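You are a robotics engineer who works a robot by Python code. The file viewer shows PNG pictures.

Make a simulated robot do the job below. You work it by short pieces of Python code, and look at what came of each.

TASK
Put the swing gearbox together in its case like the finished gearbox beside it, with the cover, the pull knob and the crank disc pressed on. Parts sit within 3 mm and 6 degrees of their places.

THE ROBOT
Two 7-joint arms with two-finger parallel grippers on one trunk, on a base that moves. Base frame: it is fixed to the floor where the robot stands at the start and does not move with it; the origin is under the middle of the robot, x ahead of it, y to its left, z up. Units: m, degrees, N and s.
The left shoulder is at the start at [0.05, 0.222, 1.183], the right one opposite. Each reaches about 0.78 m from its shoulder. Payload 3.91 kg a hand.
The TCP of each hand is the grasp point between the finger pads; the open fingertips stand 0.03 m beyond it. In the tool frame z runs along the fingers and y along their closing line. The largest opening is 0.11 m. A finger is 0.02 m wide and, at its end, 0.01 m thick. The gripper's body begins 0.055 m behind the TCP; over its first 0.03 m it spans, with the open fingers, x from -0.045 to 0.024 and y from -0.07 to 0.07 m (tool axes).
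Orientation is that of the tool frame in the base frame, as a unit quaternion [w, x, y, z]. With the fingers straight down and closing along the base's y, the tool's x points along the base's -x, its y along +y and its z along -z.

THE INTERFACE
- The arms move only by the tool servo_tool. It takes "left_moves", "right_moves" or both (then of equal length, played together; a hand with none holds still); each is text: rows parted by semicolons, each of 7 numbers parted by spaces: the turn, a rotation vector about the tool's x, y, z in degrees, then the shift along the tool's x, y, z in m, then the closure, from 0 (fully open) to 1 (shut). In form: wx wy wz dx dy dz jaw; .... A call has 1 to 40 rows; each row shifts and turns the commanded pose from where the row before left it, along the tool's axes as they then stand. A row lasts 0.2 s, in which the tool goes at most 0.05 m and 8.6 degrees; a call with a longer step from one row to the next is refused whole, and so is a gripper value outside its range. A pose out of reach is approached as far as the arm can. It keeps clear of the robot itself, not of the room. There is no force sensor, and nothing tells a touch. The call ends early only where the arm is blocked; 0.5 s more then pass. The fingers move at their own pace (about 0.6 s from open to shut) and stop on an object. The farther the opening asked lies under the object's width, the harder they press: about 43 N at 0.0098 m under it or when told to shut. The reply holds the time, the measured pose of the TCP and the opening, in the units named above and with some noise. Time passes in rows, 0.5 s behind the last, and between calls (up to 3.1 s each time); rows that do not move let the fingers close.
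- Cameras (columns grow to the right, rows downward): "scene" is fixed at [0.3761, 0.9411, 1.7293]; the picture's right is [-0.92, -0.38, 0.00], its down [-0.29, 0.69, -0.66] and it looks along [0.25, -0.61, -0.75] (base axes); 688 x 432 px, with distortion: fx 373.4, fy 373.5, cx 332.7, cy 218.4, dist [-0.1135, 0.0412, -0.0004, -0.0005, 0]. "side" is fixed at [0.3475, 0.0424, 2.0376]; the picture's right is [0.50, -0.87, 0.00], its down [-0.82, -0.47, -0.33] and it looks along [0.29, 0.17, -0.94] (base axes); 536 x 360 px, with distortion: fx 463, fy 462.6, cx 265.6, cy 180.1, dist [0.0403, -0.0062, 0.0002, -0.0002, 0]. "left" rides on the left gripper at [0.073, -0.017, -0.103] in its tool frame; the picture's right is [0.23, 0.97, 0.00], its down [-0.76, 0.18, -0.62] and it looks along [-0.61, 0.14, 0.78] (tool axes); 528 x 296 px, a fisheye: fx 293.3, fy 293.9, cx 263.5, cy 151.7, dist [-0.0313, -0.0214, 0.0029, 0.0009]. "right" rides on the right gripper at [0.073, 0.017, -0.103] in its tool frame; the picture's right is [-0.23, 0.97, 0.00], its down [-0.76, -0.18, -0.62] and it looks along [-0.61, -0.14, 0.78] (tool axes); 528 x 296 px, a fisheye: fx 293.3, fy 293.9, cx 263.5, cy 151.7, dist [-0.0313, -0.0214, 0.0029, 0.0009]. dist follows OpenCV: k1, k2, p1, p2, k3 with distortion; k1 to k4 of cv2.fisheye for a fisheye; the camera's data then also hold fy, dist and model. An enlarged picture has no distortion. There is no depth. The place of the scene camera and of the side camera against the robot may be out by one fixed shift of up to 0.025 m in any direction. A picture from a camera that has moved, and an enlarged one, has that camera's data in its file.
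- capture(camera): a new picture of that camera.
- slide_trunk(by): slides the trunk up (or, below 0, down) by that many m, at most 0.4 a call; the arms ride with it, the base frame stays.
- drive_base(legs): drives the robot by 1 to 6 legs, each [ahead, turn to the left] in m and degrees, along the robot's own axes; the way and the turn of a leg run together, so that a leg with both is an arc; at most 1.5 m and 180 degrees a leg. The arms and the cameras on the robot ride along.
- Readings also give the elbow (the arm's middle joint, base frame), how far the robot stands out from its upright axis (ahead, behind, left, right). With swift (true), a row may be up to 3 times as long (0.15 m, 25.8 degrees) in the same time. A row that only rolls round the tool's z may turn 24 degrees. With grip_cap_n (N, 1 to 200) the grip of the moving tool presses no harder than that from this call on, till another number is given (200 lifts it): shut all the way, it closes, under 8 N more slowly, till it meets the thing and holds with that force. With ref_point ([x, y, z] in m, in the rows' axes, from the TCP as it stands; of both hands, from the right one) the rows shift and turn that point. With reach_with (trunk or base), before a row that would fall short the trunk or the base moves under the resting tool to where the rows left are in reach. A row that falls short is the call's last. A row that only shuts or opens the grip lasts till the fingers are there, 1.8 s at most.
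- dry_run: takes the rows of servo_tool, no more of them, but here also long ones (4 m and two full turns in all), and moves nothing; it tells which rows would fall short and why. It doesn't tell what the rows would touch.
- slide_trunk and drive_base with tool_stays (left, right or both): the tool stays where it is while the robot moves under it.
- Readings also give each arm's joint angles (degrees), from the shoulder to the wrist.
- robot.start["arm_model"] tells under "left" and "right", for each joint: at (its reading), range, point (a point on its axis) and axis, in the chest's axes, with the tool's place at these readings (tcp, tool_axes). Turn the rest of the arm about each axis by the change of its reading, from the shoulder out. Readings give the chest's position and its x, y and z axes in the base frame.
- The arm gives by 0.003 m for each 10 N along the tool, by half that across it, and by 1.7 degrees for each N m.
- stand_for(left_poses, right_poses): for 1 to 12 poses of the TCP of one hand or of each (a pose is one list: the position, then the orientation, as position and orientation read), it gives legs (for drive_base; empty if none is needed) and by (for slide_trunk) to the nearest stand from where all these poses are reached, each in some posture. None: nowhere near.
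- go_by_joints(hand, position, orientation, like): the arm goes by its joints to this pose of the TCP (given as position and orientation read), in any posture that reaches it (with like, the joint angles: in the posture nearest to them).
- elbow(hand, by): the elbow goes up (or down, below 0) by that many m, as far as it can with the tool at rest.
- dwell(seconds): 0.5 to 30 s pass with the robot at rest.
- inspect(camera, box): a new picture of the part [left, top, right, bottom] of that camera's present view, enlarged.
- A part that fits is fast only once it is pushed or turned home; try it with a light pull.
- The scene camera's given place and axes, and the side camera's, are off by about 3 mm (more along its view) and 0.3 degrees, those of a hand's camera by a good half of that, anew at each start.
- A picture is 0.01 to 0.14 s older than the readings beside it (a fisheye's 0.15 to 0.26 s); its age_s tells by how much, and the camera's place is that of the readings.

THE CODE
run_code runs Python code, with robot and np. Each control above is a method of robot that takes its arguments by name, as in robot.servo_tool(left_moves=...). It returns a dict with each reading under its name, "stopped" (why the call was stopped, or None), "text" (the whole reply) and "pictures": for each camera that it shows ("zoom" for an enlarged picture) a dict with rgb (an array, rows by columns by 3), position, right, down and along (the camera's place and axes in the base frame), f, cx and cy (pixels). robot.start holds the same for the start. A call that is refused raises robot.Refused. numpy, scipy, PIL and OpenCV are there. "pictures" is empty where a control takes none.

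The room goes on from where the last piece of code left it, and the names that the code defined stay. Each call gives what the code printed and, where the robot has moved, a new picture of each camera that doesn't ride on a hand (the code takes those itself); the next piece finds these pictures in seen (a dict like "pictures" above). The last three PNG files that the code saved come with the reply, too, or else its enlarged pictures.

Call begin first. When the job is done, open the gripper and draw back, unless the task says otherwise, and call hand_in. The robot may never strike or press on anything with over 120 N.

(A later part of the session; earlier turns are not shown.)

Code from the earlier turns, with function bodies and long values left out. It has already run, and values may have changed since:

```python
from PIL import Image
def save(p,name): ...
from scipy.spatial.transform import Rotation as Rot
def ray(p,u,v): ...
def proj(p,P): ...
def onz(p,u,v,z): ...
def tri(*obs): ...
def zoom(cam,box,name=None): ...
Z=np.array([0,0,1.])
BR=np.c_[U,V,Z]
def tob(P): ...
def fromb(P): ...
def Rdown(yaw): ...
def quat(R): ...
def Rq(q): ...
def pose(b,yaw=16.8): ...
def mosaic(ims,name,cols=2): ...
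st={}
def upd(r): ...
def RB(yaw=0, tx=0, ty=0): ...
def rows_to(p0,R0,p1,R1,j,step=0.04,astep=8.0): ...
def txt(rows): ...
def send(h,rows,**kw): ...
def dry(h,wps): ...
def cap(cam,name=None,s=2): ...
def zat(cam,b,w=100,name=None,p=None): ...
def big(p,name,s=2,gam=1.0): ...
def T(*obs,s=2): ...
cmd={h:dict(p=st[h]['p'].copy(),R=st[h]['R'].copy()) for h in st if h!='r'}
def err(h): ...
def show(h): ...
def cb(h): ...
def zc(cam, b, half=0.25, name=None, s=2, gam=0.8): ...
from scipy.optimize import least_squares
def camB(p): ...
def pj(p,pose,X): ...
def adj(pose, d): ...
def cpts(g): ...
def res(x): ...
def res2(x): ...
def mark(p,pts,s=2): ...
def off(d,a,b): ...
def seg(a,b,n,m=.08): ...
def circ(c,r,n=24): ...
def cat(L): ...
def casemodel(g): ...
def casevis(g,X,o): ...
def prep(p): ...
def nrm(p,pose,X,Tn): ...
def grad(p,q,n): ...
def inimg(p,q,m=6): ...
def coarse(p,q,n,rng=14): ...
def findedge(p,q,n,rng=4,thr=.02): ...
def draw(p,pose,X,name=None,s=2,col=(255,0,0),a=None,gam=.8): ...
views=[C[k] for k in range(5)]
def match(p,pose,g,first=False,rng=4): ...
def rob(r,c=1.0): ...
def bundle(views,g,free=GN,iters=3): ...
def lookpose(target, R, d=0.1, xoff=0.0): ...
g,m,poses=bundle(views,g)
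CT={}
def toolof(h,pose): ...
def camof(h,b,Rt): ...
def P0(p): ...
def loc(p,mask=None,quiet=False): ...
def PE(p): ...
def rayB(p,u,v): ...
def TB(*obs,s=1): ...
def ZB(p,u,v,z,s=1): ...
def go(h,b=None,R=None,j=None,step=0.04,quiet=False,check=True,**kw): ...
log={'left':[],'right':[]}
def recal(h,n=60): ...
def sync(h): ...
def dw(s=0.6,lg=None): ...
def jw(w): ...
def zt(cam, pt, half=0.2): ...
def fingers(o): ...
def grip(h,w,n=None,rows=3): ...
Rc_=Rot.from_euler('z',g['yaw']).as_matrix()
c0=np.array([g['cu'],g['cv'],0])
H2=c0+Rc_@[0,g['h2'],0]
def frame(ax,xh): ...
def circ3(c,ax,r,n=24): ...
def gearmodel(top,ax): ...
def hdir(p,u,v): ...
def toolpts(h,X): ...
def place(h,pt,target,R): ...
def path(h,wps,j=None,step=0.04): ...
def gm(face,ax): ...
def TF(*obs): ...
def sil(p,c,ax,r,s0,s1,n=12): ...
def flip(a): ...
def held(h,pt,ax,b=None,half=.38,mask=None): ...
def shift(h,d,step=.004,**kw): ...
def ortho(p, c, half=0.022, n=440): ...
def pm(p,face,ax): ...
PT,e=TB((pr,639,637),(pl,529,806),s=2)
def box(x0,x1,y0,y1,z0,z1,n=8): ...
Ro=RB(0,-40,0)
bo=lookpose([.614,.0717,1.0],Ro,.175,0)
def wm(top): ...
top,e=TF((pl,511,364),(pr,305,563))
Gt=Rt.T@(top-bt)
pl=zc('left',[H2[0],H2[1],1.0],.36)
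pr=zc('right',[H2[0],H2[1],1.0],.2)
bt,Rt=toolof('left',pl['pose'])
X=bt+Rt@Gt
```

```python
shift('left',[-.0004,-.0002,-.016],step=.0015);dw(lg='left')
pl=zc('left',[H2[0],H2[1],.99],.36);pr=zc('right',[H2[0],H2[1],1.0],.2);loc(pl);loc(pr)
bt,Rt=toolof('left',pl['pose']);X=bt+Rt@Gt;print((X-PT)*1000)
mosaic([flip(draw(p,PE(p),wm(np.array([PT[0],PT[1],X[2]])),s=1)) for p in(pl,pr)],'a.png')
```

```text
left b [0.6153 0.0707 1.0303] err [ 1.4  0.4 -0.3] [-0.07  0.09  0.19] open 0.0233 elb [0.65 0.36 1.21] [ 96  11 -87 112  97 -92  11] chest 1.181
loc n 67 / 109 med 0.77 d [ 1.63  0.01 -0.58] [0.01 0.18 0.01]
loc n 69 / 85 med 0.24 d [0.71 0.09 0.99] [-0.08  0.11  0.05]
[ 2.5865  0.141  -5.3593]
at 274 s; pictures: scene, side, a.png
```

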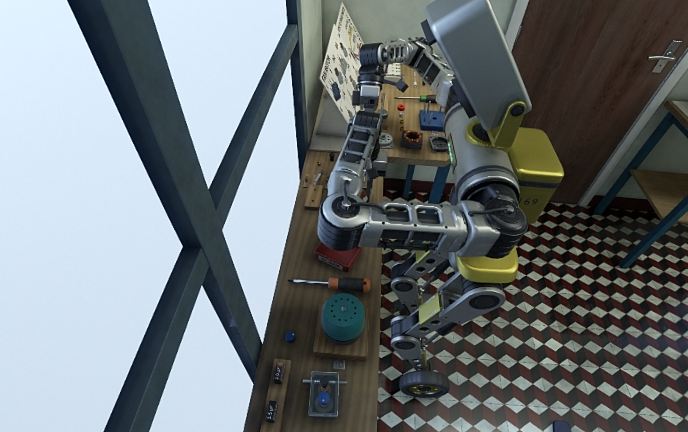

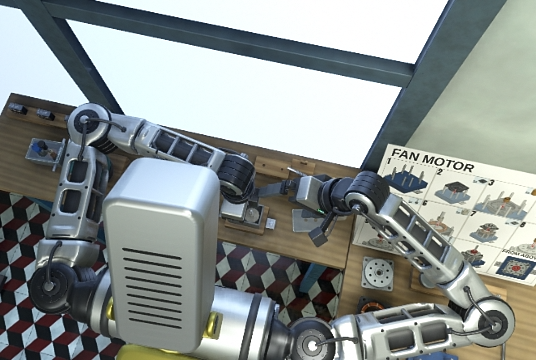

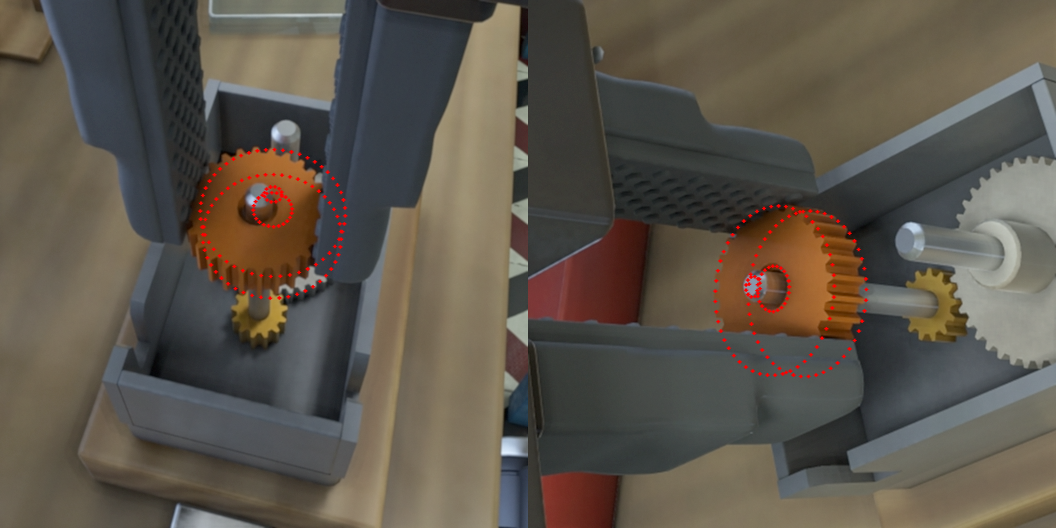

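```python
def loc(p,mask=None,quiet=False):
    p.pop('pose',None);base=PE(p);X,Tn=casemodel(g);best=None
    dist=np.linalg.norm(base[0]-[.614,.06,.98]);k=p['f']/dist*1e-3
    q,n=nrm(p,base,X,Tn);ok=casevis(g,X,base[0])&inimg(p,q)
    if mask is not None: ok&=mask(X)
    idx=np.where(ok)[0];sh=coarse(p,q[idx],n[idx],int(np.ceil(1.5*k)));d=np.zeros(6)
    for it in range(3):
        q,n=nrm(p,adj(base,d),X[idx],Tn[idx]);e,kk=findedge(p,q+(sh if it==0 else 0),n,4 if it==0 else 3);i,e,n=idx[kk],e[kk],n[kk]
        f=lambda d:np.r_[d[:3]/.0005,d[3:]/np.radians(.09),rob(((pj(p,adj(base,d),X[i])-e)*n).sum(1),.6)]
        if it==0: d[:2]=-sh/k*1e-3*.7
        d=least_squares(f,d,x_scale=1e-3).x
    po=adj(base,d);r_=abs(((pj(p,po,X[i])-e)*n).sum(1));p['pose']=po
    if not quiet: print(p['cam'],'loc n',(r_<1).sum(),'/',len(r_),'med %.2f'%np.median(r_),'d',(d[:3]*1000).round(2),np.degrees(d[3:]).round(2))
    return po
loc(pl);bt,Rt=toolof('left',pl['pose']);print((bt+Rt@Gt-PT)*1000)
shift('left',[-.0002,0,-.020],step=.0025);dw(lg='left')
p1=zc('right',[H2[0],H2[1],.985],.2)
grip('left',.032,None,4);dw()
p2=zc('right',[H2[0],H2[1],.985],.2)
shift('left',[0,0,.06],step=.01);dw(lg='left')
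pl=zc('left',[H2[0],H2[1]-.005,.975],.28);loc(pl);pr=zc('right',[H2[0],H2[1],.985],.2);loc(pr)
mosaic([flip(p1['rgb']),flip(p2['rgb'])]+[flip(draw(p,PE(p),wm(np.array([H2[0],H2[1],.9685])),s=1)) for p in(pl,pr)],'a.png')
```

```text
left loc n 63 / 99 med 0.65 d [ 0.26 -0.28 -0.87] [ 0.01 -0.02  0.04]
[ 0.1201  0.0539 -5.5263]
left b [0.6146 0.0707 1.0117] err [0.9 0.4 1.1] [-0.07  0.09  0.19] open 0.0233 elb [0.65 0.36 1.2 ] [ 94  11 -89 112  94 -90  11] chest 1.181
left opening 0.0325
left b [0.6151 0.0723 1.0714] err [1.4 2.  0.8] [0.   0.   0.19] open 0.0325 elb [0.65 0.36 1.23] [ 99  11 -83 110 101 -95  10] chest 1.183
left loc n 87 / 128 med 0.48 d [ 0.27  0.12 -0.71] [-0.03  0.04 -0.01]
right loc n 120 / 125 med 0.25 d [ 0.2   0.83 -0.36] [-0.1   0.06  0.05]
at 281 s; pictures: scene, side, a.png
```

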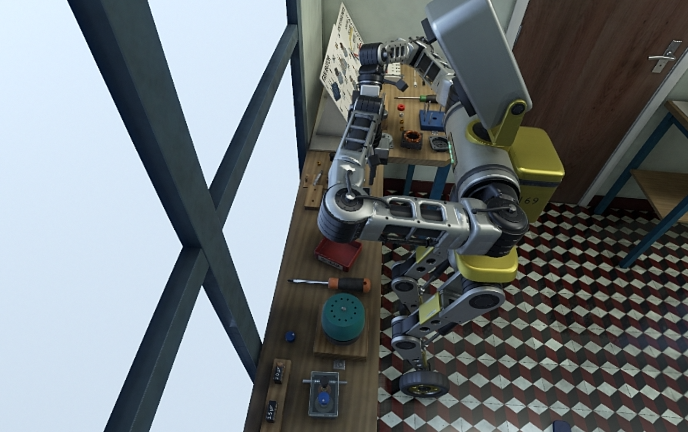

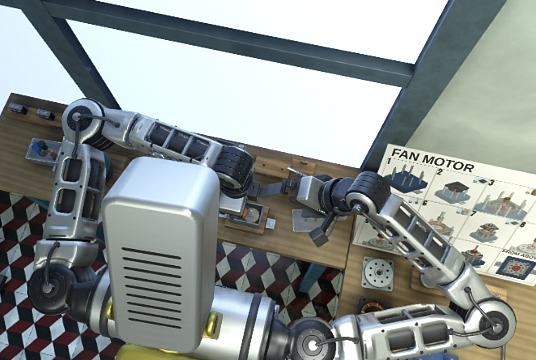

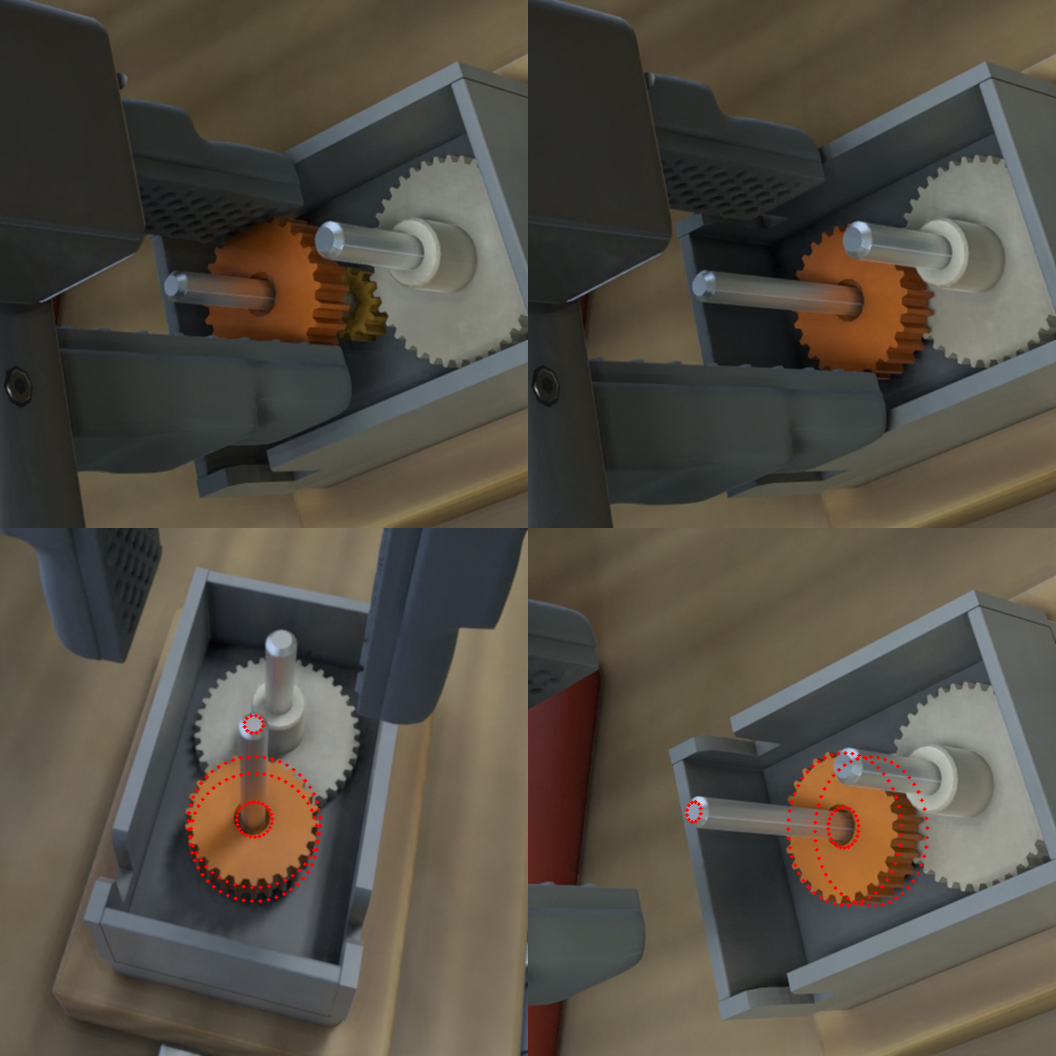

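```python
go('left',[.62,.20,1.13],RB(-70));go('right',[.58,-.06,1.16],RB(0))
before={h:(cmd[h]['p'].copy(),cmd[h]['R'].copy()) for h in cmd};ch0=(np.array(st['r']['chest position']),np.array(st['r']['chest axes']).T)
r=upd(robot.drive_base(legs=[[0,-20]]));r=dw(1.0);print(r['text'])
ch1=(np.array(r['chest position']),np.array(r['chest axes']).T)
dyaw=np.arctan2(ch1[1][1,0],ch1[1][0,0])-np.arctan2(ch0[1][1,0],ch0[1][0,0]);Q=Rot.from_euler('z',dyaw).as_matrix();print(np.degrees(dyaw))
for h in cmd:
    d=ch1[0]-ch0[0];d[2]=0
    cmd[h]=dict(p=Q@(before[h][0]-ch0[0])+ch0[0]+d,R=Q@before[h][1]);log[h].clear();show(h)
```

```text
left b [0.6201 0.2017 1.1312] err [0.1 1.7 1.2] [-0.25  0.07  0.07] open 0.0325 elb [0.6  0.48 1.25] [ 104   36  -75  121  112 -103   19] chest 1.183
right b [ 0.5803 -0.0606  1.1597] err [ 0.3 -0.6 -0.3] [-0.28 -0.31  0.11] open 0.11 elb [ 0.55 -0.33  1.26] [109  48 -71 130 -58 106 -92] chest 1.183
t: 286.9
left_position: [0.5839, 0.2672, 1.1293]
left_orientation: [0.0, 0.597, 0.803, -0.002]
left_opening: 0.0325
left_joint angles: [103.8, 36.0, -75.5, 121.2, 111.8, -102.8, 18.8]
left_elbow: [0.5793, 0.5461, 1.2498]
right_position: [0.5305, 0.0089, 1.1595]
right_orientation: [0.002, 0.03, 1.0, -0.002]
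right_opening: 0.11
right_joint angles: [109.1, 48.2, -70.9, 129.7, -58.0, 106.2, -91.1]
right_elbow: [0.49, -0.2644, 1.2575]
trunk travel left (down, up): [-0.425, 0.057]
robot x, y, heading: [0.2666, 0.1786, -2.7]
stands out: [0.377, 0.293, 0.446, 0.498]
chest position: [0.2639, 0.1806, 1.1827]
chest axes: [[0.9987, -0.051, 0.0], [0.051, 0.9987, 0.0], [0.0, 0.0, 1.0]]
-20.00290946689247
left b [0.6362 0.087  1.1293] err [-0.1  1.  -0.7] [-0.14  0.18 -0.06] open 0.0325 elb [0.71 0.36 1.25] [ 104   36  -76  121  112 -103   19] chest 1.183
right b [ 0.5104 -0.1448  1.1595] err [ 0.7 -0.2 -0.5] [-0.29 -0.15 -0.23] open 0.11 elb [ 0.39 -0.39  1.26] [109  48 -71 130 -58 106 -91] chest 1.183
at 287 s; pictures: scene, side
```

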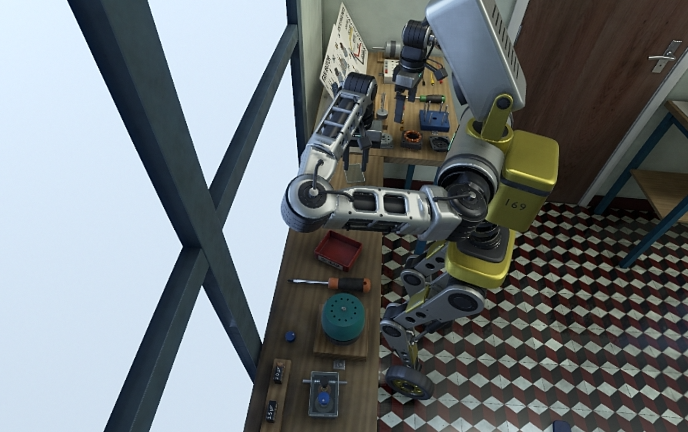

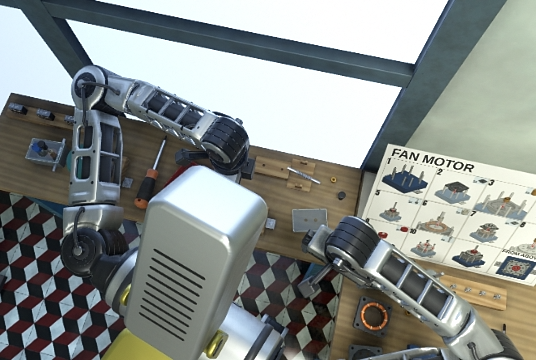

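```python
for b,R in [([.614,.09,1.08],RB(-70)),([.62,.06,1.09],RB(-20))]:
    go('left',b,R);dw(lg='left');p=zc('left',[.614,.06,.975],.3);loc(p);bt,Rt=toolof('left',p['pose']);print('true-cmd',(bt-cb('left'))*1000,Rot.from_matrix(Rt@(BR.T@cmd['left']['R']).T).as_rotvec(degrees=True))
CO=np.array([.7586,-.1268,.9320])
go('left',[.72,-.04,1.08],RB(-20),j=jw(.026));dw(lg='left')
go('left',[CO[0],CO[1]+.03,1.03],RB(-20),step=.02);dw(lg='left');pA=zc('left',CO,.2)
go('left',[CO[0],CO[1],1.01],RB(-20),step=.01);dw(lg='left');recal('left')
p=zt('left',[0,0,.06],.3)
a=draw(p,CT['left'],fingers(st['left']['o']));draw(p,PE(p),cat([circ(CO,.0036),circ(CO,.0065,30)])[0],'a.png',a=a,col=(0,255,0))
zoom('scene',[290,110,380,200],'b.png')
```

```text
left b [0.6162 0.0909 1.0798] err [ 2.2  0.9 -0.2] [-0.24 -0.25 -0.03] open 0.0325 elb [0.72 0.36 1.23] [101  37 -81 129 106 -96  44] chest 1.183
left loc n 109 / 125 med 0.51 d [ 0.48  0.4  -0.64] [-0.03  0.05  0.02]
true-cmd [1.1616 0.3788 0.7758] [-0.0594 -0.1752 -0.0426]
left b [0.6213 0.0604 1.0906] err [1.3 0.4 0.6] [-0.14 -0.07 -0.12] open 0.0325 elb [0.71 0.33 1.26] [106  32 -85 123 108 -93  92] chest 1.184
left loc n 136 / 157 med 0.28 d [-0.23 -0.46 -0.1 ] [ 0.01 -0.01  0.03]
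true-cmd [0.4628 0.1605 0.0752] [-0.0703  0.0049 -0.1151]
left b [ 0.7186 -0.0394  1.0808] err [-1.4  0.6  0.8] [ 0.    0.   -0.24] open 0.0266 elb [0.72 0.25 1.25] [102  15 -90  88 102 -94  73] chest 1.183
left b [ 0.7581 -0.0956  1.0305] err [-0.5  1.2  0.5] [-0.11  0.04 -0.12] open 0.0266 elb [0.7  0.19 1.22] [ 96   4 -92  67  97 -90  63] chest 1.183
left b [ 0.7592 -0.1276  1.0117] err [ 0.6 -0.8  1.7] [-0.11  0.04 -0.12] open 0.0266 elb [0.69 0.16 1.2 ] [ 94  -3 -93  58  95 -89  61] chest 1.183
left recal 5 [0.45 0.38 0.83] [-0.12 -0.11 -0.17] rms [1.41 0.66 0.57 0.39 0.39 0.32]
at 296 s; pictures: scene, side, a.png, b.png
```

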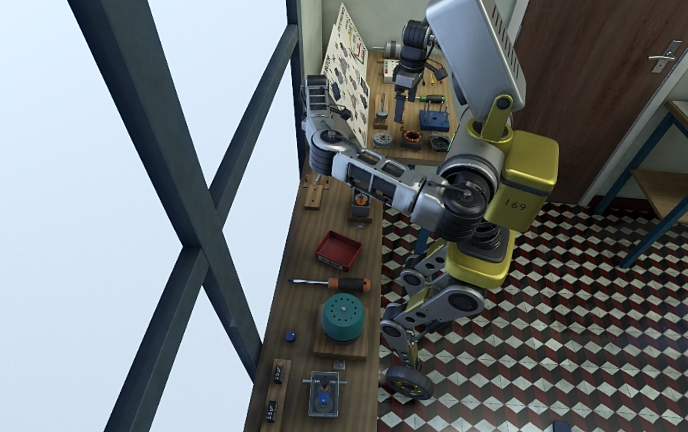

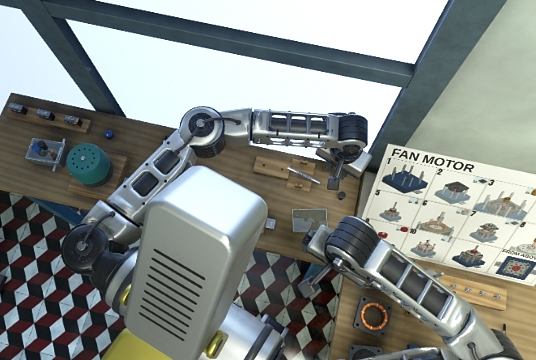

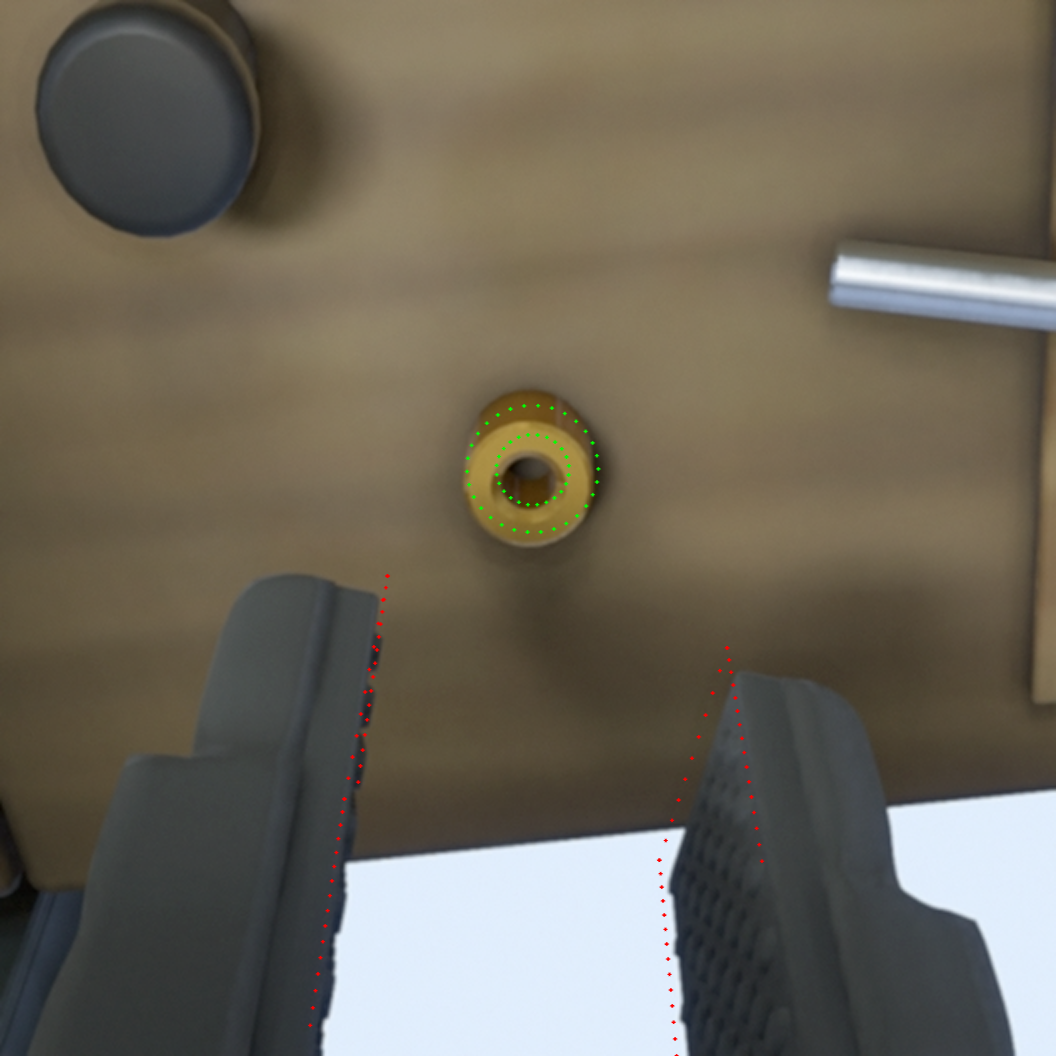

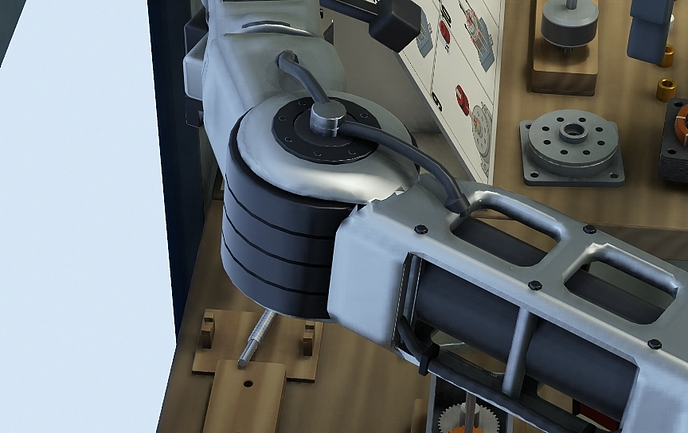

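```python
CO=ZB(p,528,484,.9318,2);print(CO,'knob',ZB(p,147,124,.946,2))
go('left',[CO[0],CO[1],.965],RB(-20),step=.01);go('left',[CO[0],CO[1],.9532],step=.004);dw(lg='left')
pa=zt('left',[0,0,.025],.2)
grip('left',0,35,6);dw()
pb=zt('left',[0,0,.025],.2)
shift('left',[0,0,.02],step=.004);dw(1.0)
pc=zt('left',[0,0,.025],.2);print(st['left']['o'])
mosaic([pa,pb,draw(pc,CT['left'],circ((0,0,.0215),.0065)[0],s=1)],'a.png',3)
```

```text
[ 0.76   -0.1275  0.9318] knob [ 0.7198 -0.1536  0.946 ]
left b [ 0.7593 -0.1282  0.965 ] err [-0.7 -0.8  0. ] [-0.11  0.04 -0.12] open 0.0266 elb [0.69 0.15 1.18] [ 90  -4 -96  57  93 -85  60] chest 1.184
left b [ 0.7597 -0.1271  0.9533] err [-0.3  0.4  0.1] [-0.14 -0.07 -0.12] open 0.0266 elb [0.69 0.15 1.18] [ 88  -4 -96  56  92 -84  60] chest 1.184
left opening 0.0118
left b [ 0.7592 -0.127   0.9732] err [-0.8  0.5 -0. ] [-0.14 -0.07 -0.12] open 0.0118 elb [0.69 0.15 1.18] [ 90  -4 -95  57  93 -86  60] chest 1.184
0.0118
at 304 s; pictures: scene, side, a.png
```

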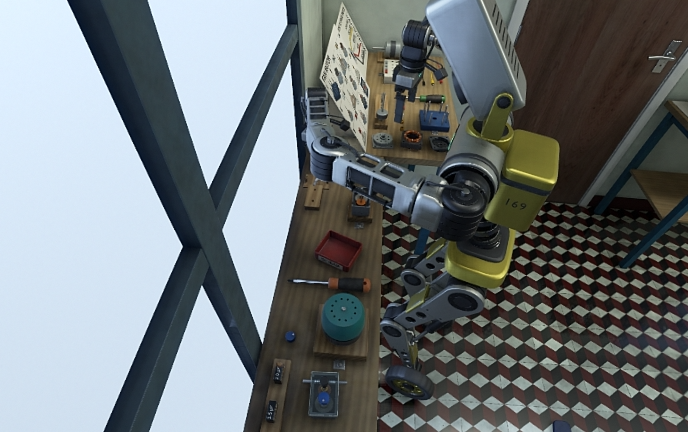

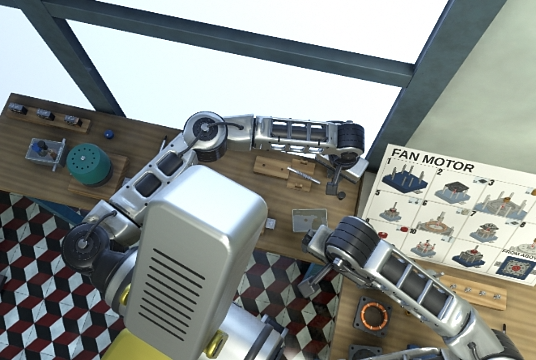

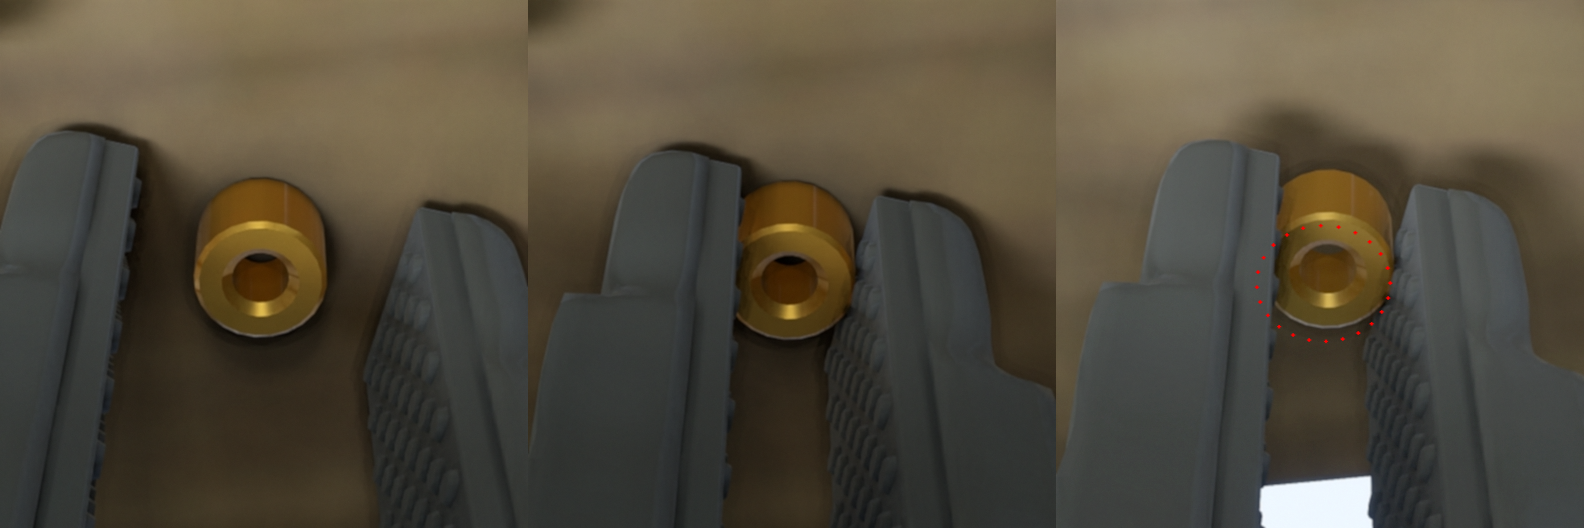

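```python
go('left',[CO[0],CO[1],1.0],step=.008);go('left',[.69,-.03,1.005],RB(-45),step=.008);go('left',[.68,.03,1.055],RB(-90),step=.008)
go('left',[PT[0],PT[1],1.052],step=.008);dw(lg='left');print(st['left']['o'])
go('right',bo,Ro);dw(lg='right')
pl=zc('left',[H2[0],H2[1],1.0],.36);pr=zc('right',[H2[0],H2[1],1.0],.2)
loc(pl);loc(pr)
def cm(top): return cat([circ(top,.0036),circ(top,.0065,30),circ(top-Z*.01,.0065,30),circ(PT,.0016,12)])[0]
for p,n in[(pl,'a.png'),(pr,'b.png')]:
    Image.fromarray(flip(draw(p,PE(p),cm(np.array([PT[0],PT[1],1.03]))))).save(n)
```

```text
left b [ 0.7598 -0.1265  0.9996] err [-0.3  1.  -0.4] [-0.25 -0.04 -0.12] open 0.0118 elb [0.69 0.15 1.2 ] [ 94  -3 -96  58  97 -87  60] chest 1.179
left b [ 0.6895 -0.0294  1.0043] err [-0.5  0.6 -0.7] [-0.14  0.22  0.18] open 0.0118 elb [0.72 0.26 1.21] [ 96  17 -94  98  95 -86  55] chest 1.182
left b [0.6808 0.031  1.0545] err [ 0.8  1.  -0.5] [-0.04  0.25  0.19] open 0.0118 elb [0.72 0.32 1.23] [101  28 -88 110 101 -93  12] chest 1.177
left b [0.6147 0.0724 1.053 ] err [0.2 0.8 1. ] [-0.04  0.25  0.29] open 0.0118 elb [0.71 0.34 1.23] [100  34 -87 128 102 -91  25] chest 1.184
0.0118
right b [ 0.6134 -0.041   1.1342] err [-0.6 -0.3  0.1] [-0.38 -0.43 -0.34] open 0.11 elb [ 0.45 -0.37  1.18] [  86   39  -66  114  -62   77 -122] chest 1.182
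left loc n 64 / 94 med 0.73 d [ 0.05 -0.25 -0.23] [ 0.02  0.03 -0.  ]
right loc n 81 / 92 med 0.25 d [-0.19  0.55  0.3 ] [-0.12 -0.05 -0.06]
at 317 s; pictures: scene, side, a.png, b.png
```

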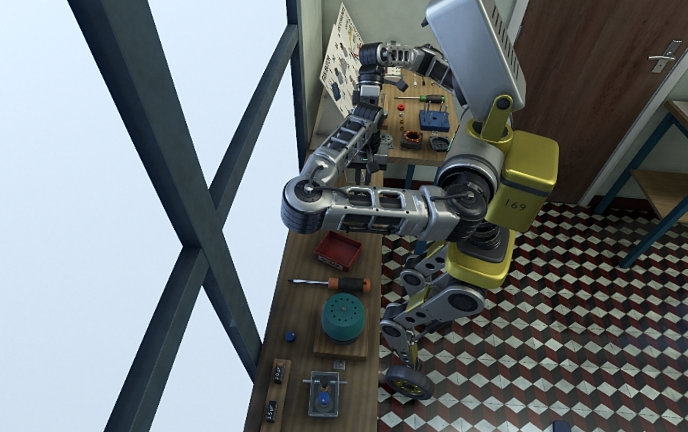

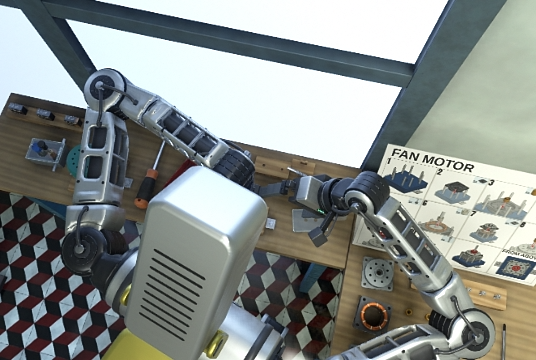

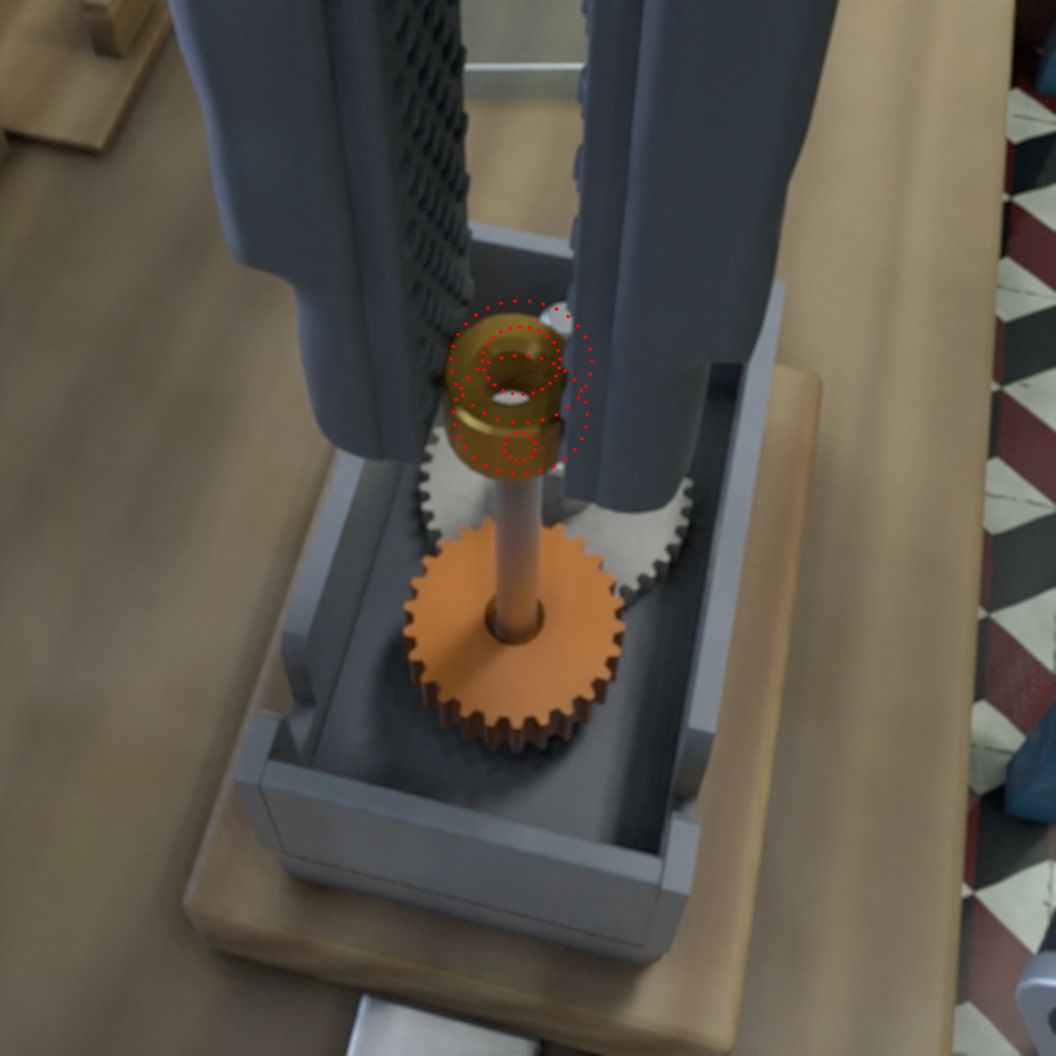

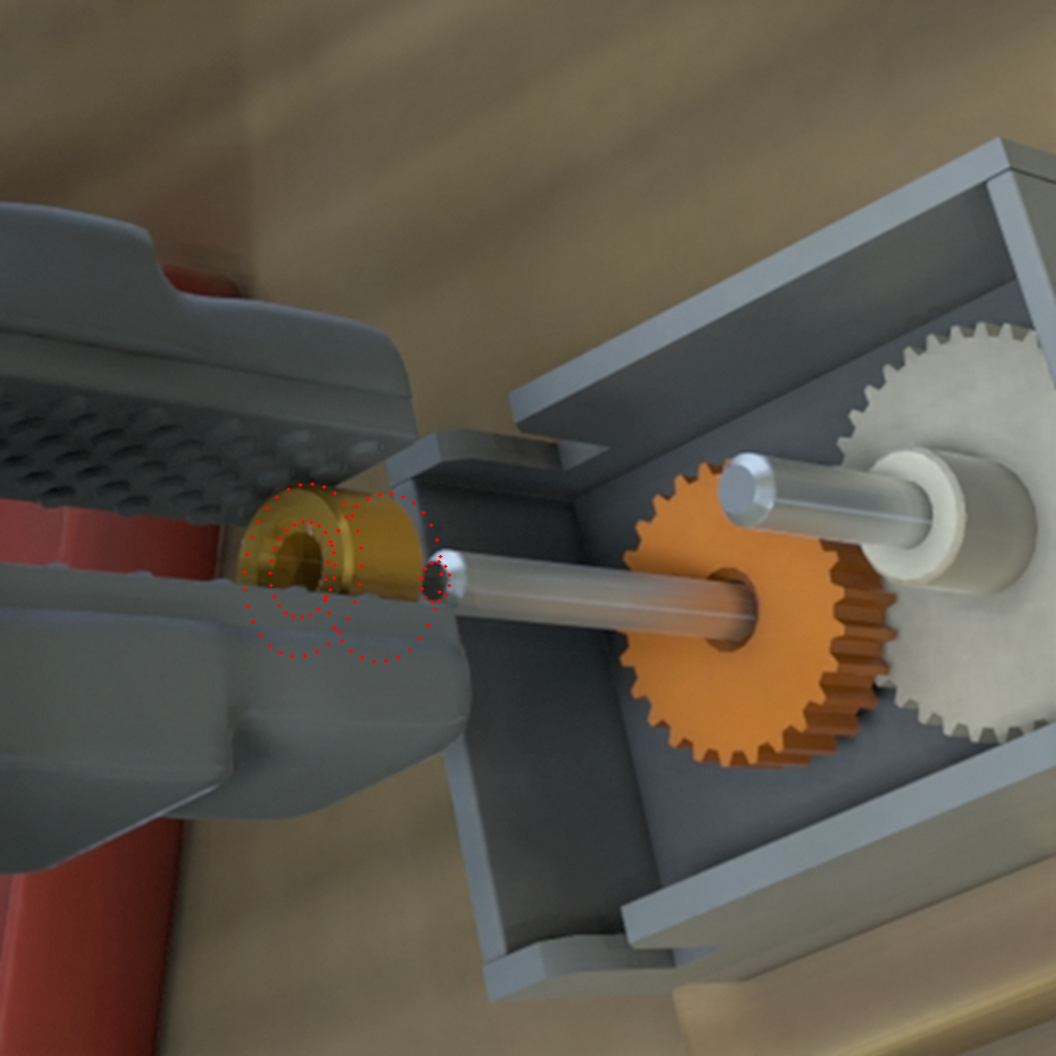

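```python
top,e=TF((pl,513,370),(pr,293,568));print(top,e,(top-PT)*1000)
bt,Rt=toolof('left',pl['pose']);Gt=Rt.T@(top-bt);print(Gt,(bt-cb('left'))*1000)
shift('left',np.array([PT[0],PT[1],1.0245])-top,step=.002);dw(lg='left')
pl=zc('left',[H2[0],H2[1],1.0],.36);pr=zc('right',[H2[0],H2[1],1.0],.2);loc(pl);loc(pr)
bt,Rt=toolof('left',pl['pose']);X=bt+Rt@Gt;print((X-PT)*1000)
mosaic([flip(draw(p,PE(p),cm(np.array([PT[0],PT[1],1.0245]))))[r0:r0+400,c0_:c0_+400] for p,r0,c0_ in[(pl,200,320),(pr,370,200)]],'a.png')
```

```text
[0.615  0.0728 1.0298] [0.01, 0.01] [ 0.5227  1.1063 16.7461]
[0.0006 0.0001 0.0224] [0.4446 0.5197 0.2386]
left b [0.615  0.0702 1.0476] err [ 1.1 -0.3  0.9] [-0.07  0.09  0.29] open 0.0118 elb [0.72 0.34 1.23] [100  33 -88 128 101 -91  25] chest 1.182
left loc n 65 / 99 med 0.74 d [ 0.36 -0.15 -0.01] [0.   0.06 0.  ]
right loc n 76 / 88 med 0.25 d [-0.21  0.51  0.28] [-0.12 -0.06 -0.07]
[ 0.6256 -0.4285 11.488 ]
at 319 s; pictures: scene, side, a.png
```

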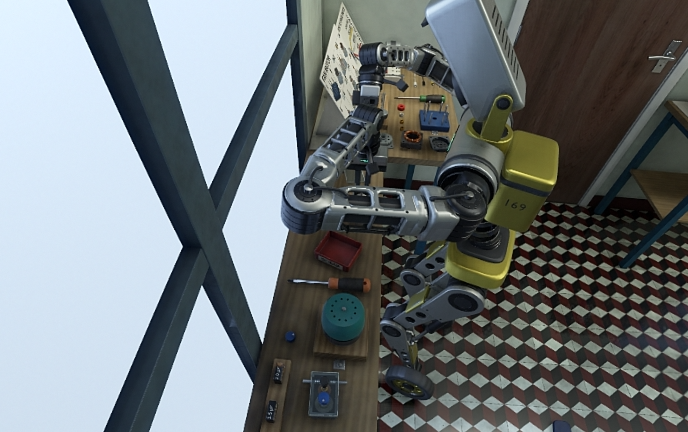

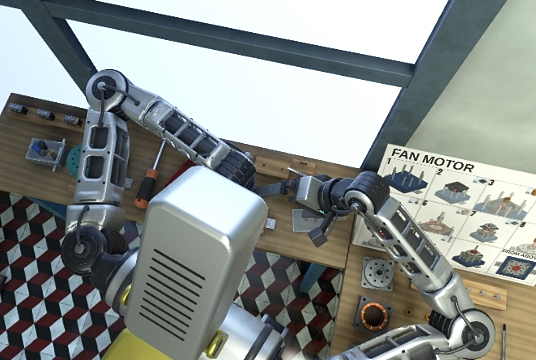

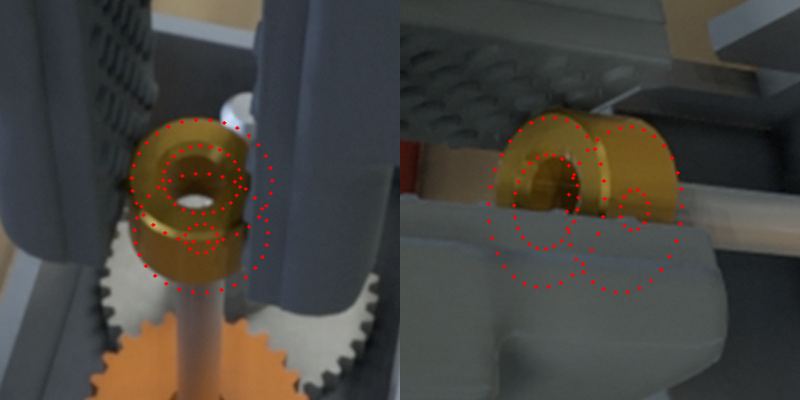

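```python
shift('left',[-.0006,.0004,-.001],step=.001)
shift('left',[0,0,-.015],step=.0015);dw(lg='left')
pl=zc('left',[H2[0],H2[1],.99],.36);pr=zc('right',[H2[0],H2[1],1.0],.2);loc(pl);loc(pr)
bt,Rt=toolof('left',pl['pose']);X=bt+Rt@Gt;print((X-PT)*1000)
mosaic([flip(draw(p,PE(p),cm(np.array([PT[0],PT[1],X[2]])),s=1)) for p in(pl,pr)],'a.png')
```

```text
left b [0.6135 0.0718 1.0453] err [ 0.2  0.9 -0.4] [-0.07  0.09  0.29] open 0.0118 elb [0.72 0.34 1.23] [100  33 -88 128 101 -91  25] chest 1.182
left b [0.6139 0.0708 1.0307] err [ 0.5 -0.2  0. ] [-0.04  0.25  0.29] open 0.0118 elb [0.72 0.34 1.22] [ 98  33 -90 129  98 -89  25] chest 1.185
left loc n 70 / 107 med 0.70 d [ 0.15 -0.29 -0.16] [ 0.    0.03 -0.05]
right loc n 83 / 92 med 0.29 d [-0.32  0.53  0.24] [-0.11 -0.03 -0.05]
[-0.4445  0.2531 -4.8151]
at 322 s; pictures: scene, side, a.png
```

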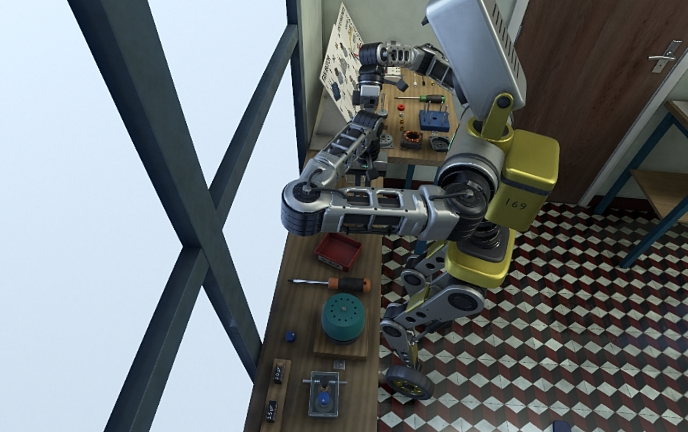

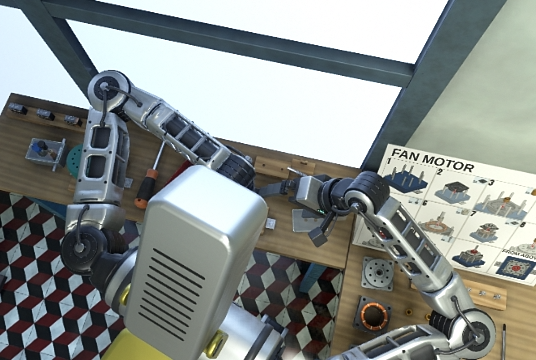

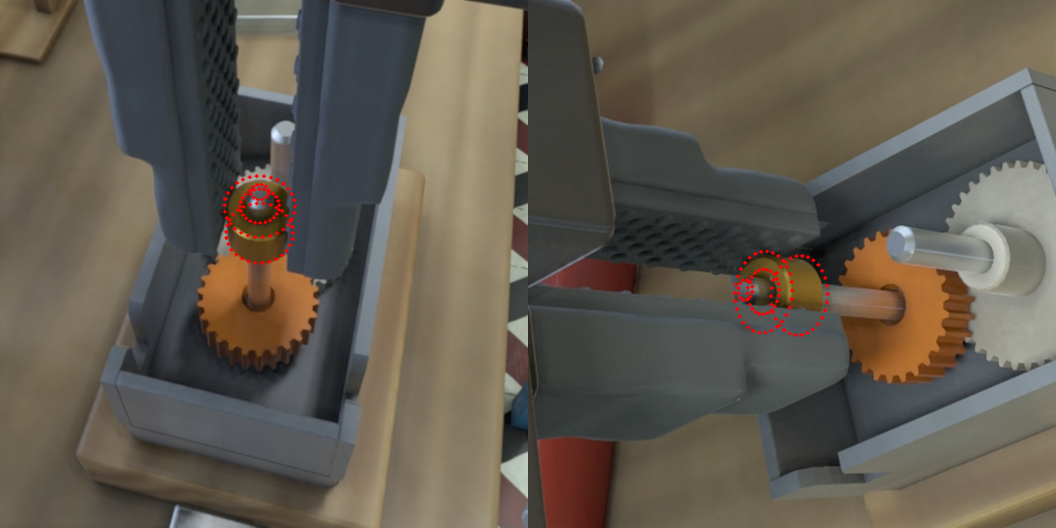

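```python
shift('left',[.0002,-.0002,-.029],step=.0025);dw(lg='left')
p1=zc('right',[H2[0],H2[1],.985],.2)
grip('left',.0175,None,4);dw()
shift('left',[0,0,.07],step=.008);dw(lg='left')
pl=zc('left',[H2[0],H2[1]-.005,.975],.28);loc(pl);pr=zc('right',[H2[0],H2[1],.985],.2);loc(pr)
mosaic([flip(draw(p,PE(p),cm(np.array([H2[0],H2[1],.9785])),s=1)) for p in(pl,pr)],'a.png')
# notch geometry from the earlier empty-case views
print('notch near L',TB((views[16],356,107),(views[6],347,146)),'R',TB((views[16],387,99),(views[6],374,139)))
mosaic([views[16],views[6]],'b.png')
```

```text
left b [0.6137 0.0713 1.0011] err [ 0.1  0.5 -0.6] [-0.04  0.25  0.29] open 0.0118 elb [0.72 0.34 1.2 ] [ 95  33 -93 129  93 -87  26] chest 1.185
left opening 0.0179
left b [0.6132 0.0718 1.0737] err [-0.4  1.1  2. ] [-0.07  0.09  0.29] open 0.0179 elb [0.71 0.34 1.25] [103  33 -86 127 106 -93  24] chest 1.183
left loc n 70 / 125 med 0.66 d [ 0.21  0.11 -0.2 ] [-0.02  0.04 -0.01]
right loc n 118 / 131 med 0.24 d [ 0.09  0.39 -0.83] [-0.07  0.    0.09]
notch near L (array([0.583 , 0.0853, 0.9761]), [0.43, 0.43]) R (array([0.5797, 0.0903, 0.9824]), [0.35, 0.35])
at 330 s; pictures: scene, side, a.png, b.png
```

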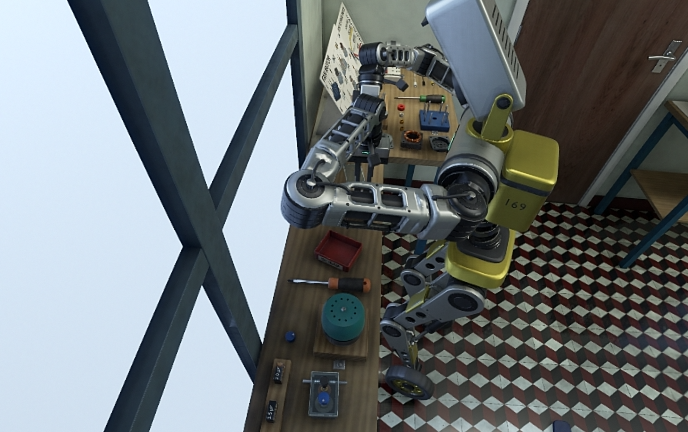

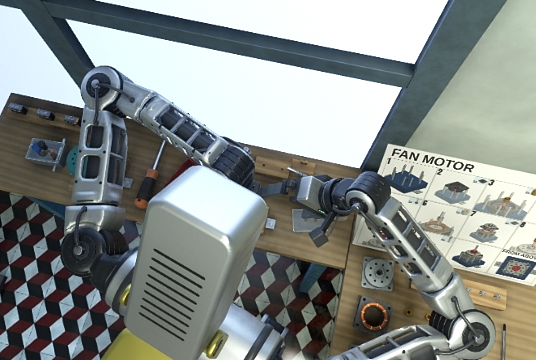

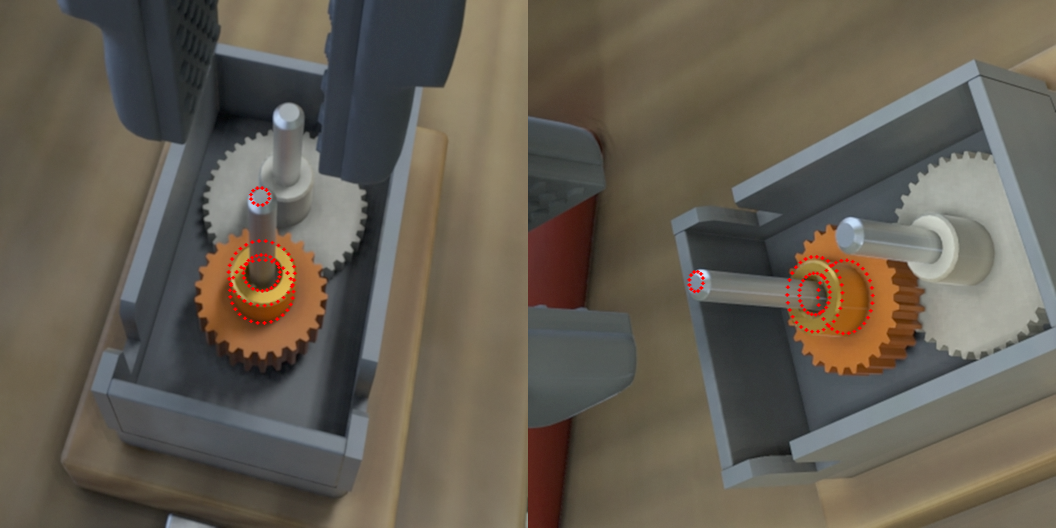

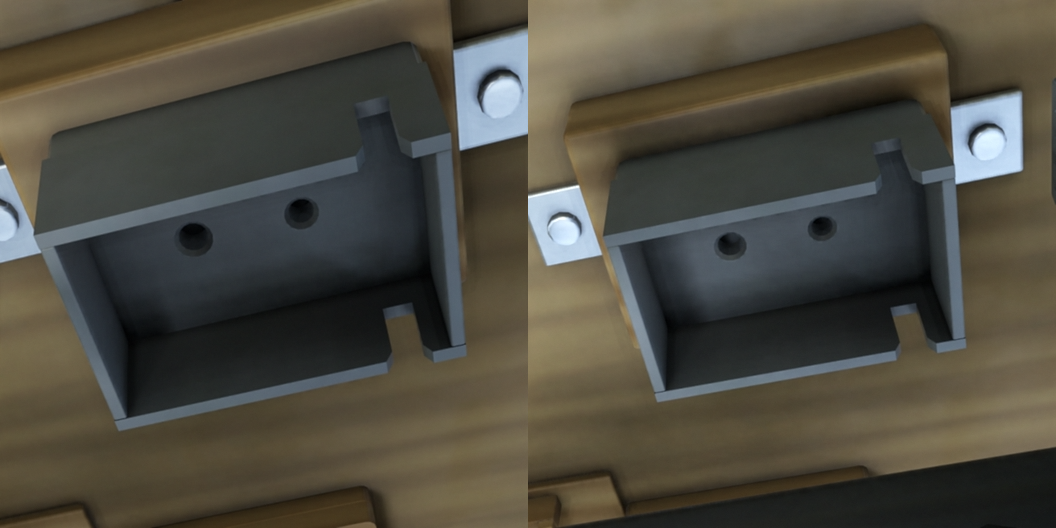

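```python
for p,po in zip(views,poses): p['pose']=po
def onplane(p,u,v,uc):
    o,d=rayB(p,u-.5,v-.5);o=(o-c0)@Rc_;d=d@Rc_;return (o+d*(uc-o[0])/d[0])*1000
for uv,uc in[((356,104),-.025),((386,97),-.025),((355,157),-.025),((413,142),-.025),((384,310),.022),((412,303),.022),((386,363),.022),((433,351),.022)]: print(onplane(views[16],*uv,uc))
go('right',[.56,-.10,1.16],RB(0));go('right',[.51,-.145,1.16])
go('left',[.70,.0,1.08],RB(-60),j=jw(.04))
W={}
go('left',[.72,-.05,1.04],RB(-10));dw(lg='left');W[0]=zc('left',[.751,-.052,.933],.27)
go('left',[.745,-.075,1.04],RB(-100));dw(lg='left');W[1]=zc('left',[.751,-.06,.933],.27)
big(W[0],'a.png');big(W[1],'b.png')
```

```text
[-25.      24.2406 962.4458]
[-25.      29.9131 962.6743]
[-25.      21.851  980.4606]
[-25.      32.2849 980.2505]
[ 22.      23.8784 962.6897]
[ 22.      30.2216 962.451 ]
[ 22.      21.8407 980.5296]
[ 22.      32.0165 979.9764]
right b [ 0.5606 -0.1002  1.1581] err [ 0.6 -0.2 -1.9] [ 0.08 -0.24 -0.47] open 0.11 elb [ 0.45 -0.35  1.27] [ 109   35  -75  120  -63  104 -109] chest 1.182
right b [ 0.5086 -0.1458  1.1584] err [-1.4 -0.8 -1.6] [-0.29 -0.42 -0.36] open 0.11 elb [ 0.39 -0.39  1.27] [ 112   49  -74  130  -58  104 -112] chest 1.184
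left b [0.7019 0.0017 1.0809] err [1.9 1.7 0.9] [-0.06  0.48  0.28] open 0.0399 elb [0.72 0.29 1.25] [103  23 -90 100 104 -93  37] chest 1.184
left b [ 0.7203 -0.0489  1.0405] err [0.3 1.1 0.5] [0.19 0.31 0.42] open 0.0399 elb [0.71 0.24 1.24] [101  13 -96  87 101 -88  83] chest 1.184
left b [ 0.7458 -0.0737  1.0405] err [0.8 1.3 0.5] [ 0.02  0.41 -0.15] open 0.0399 elb [0.71 0.21 1.22] [ 97   8 -91  76  97 -92 -13] chest 1.183
at 340 s; pictures: scene, side, a.png, b.png
```

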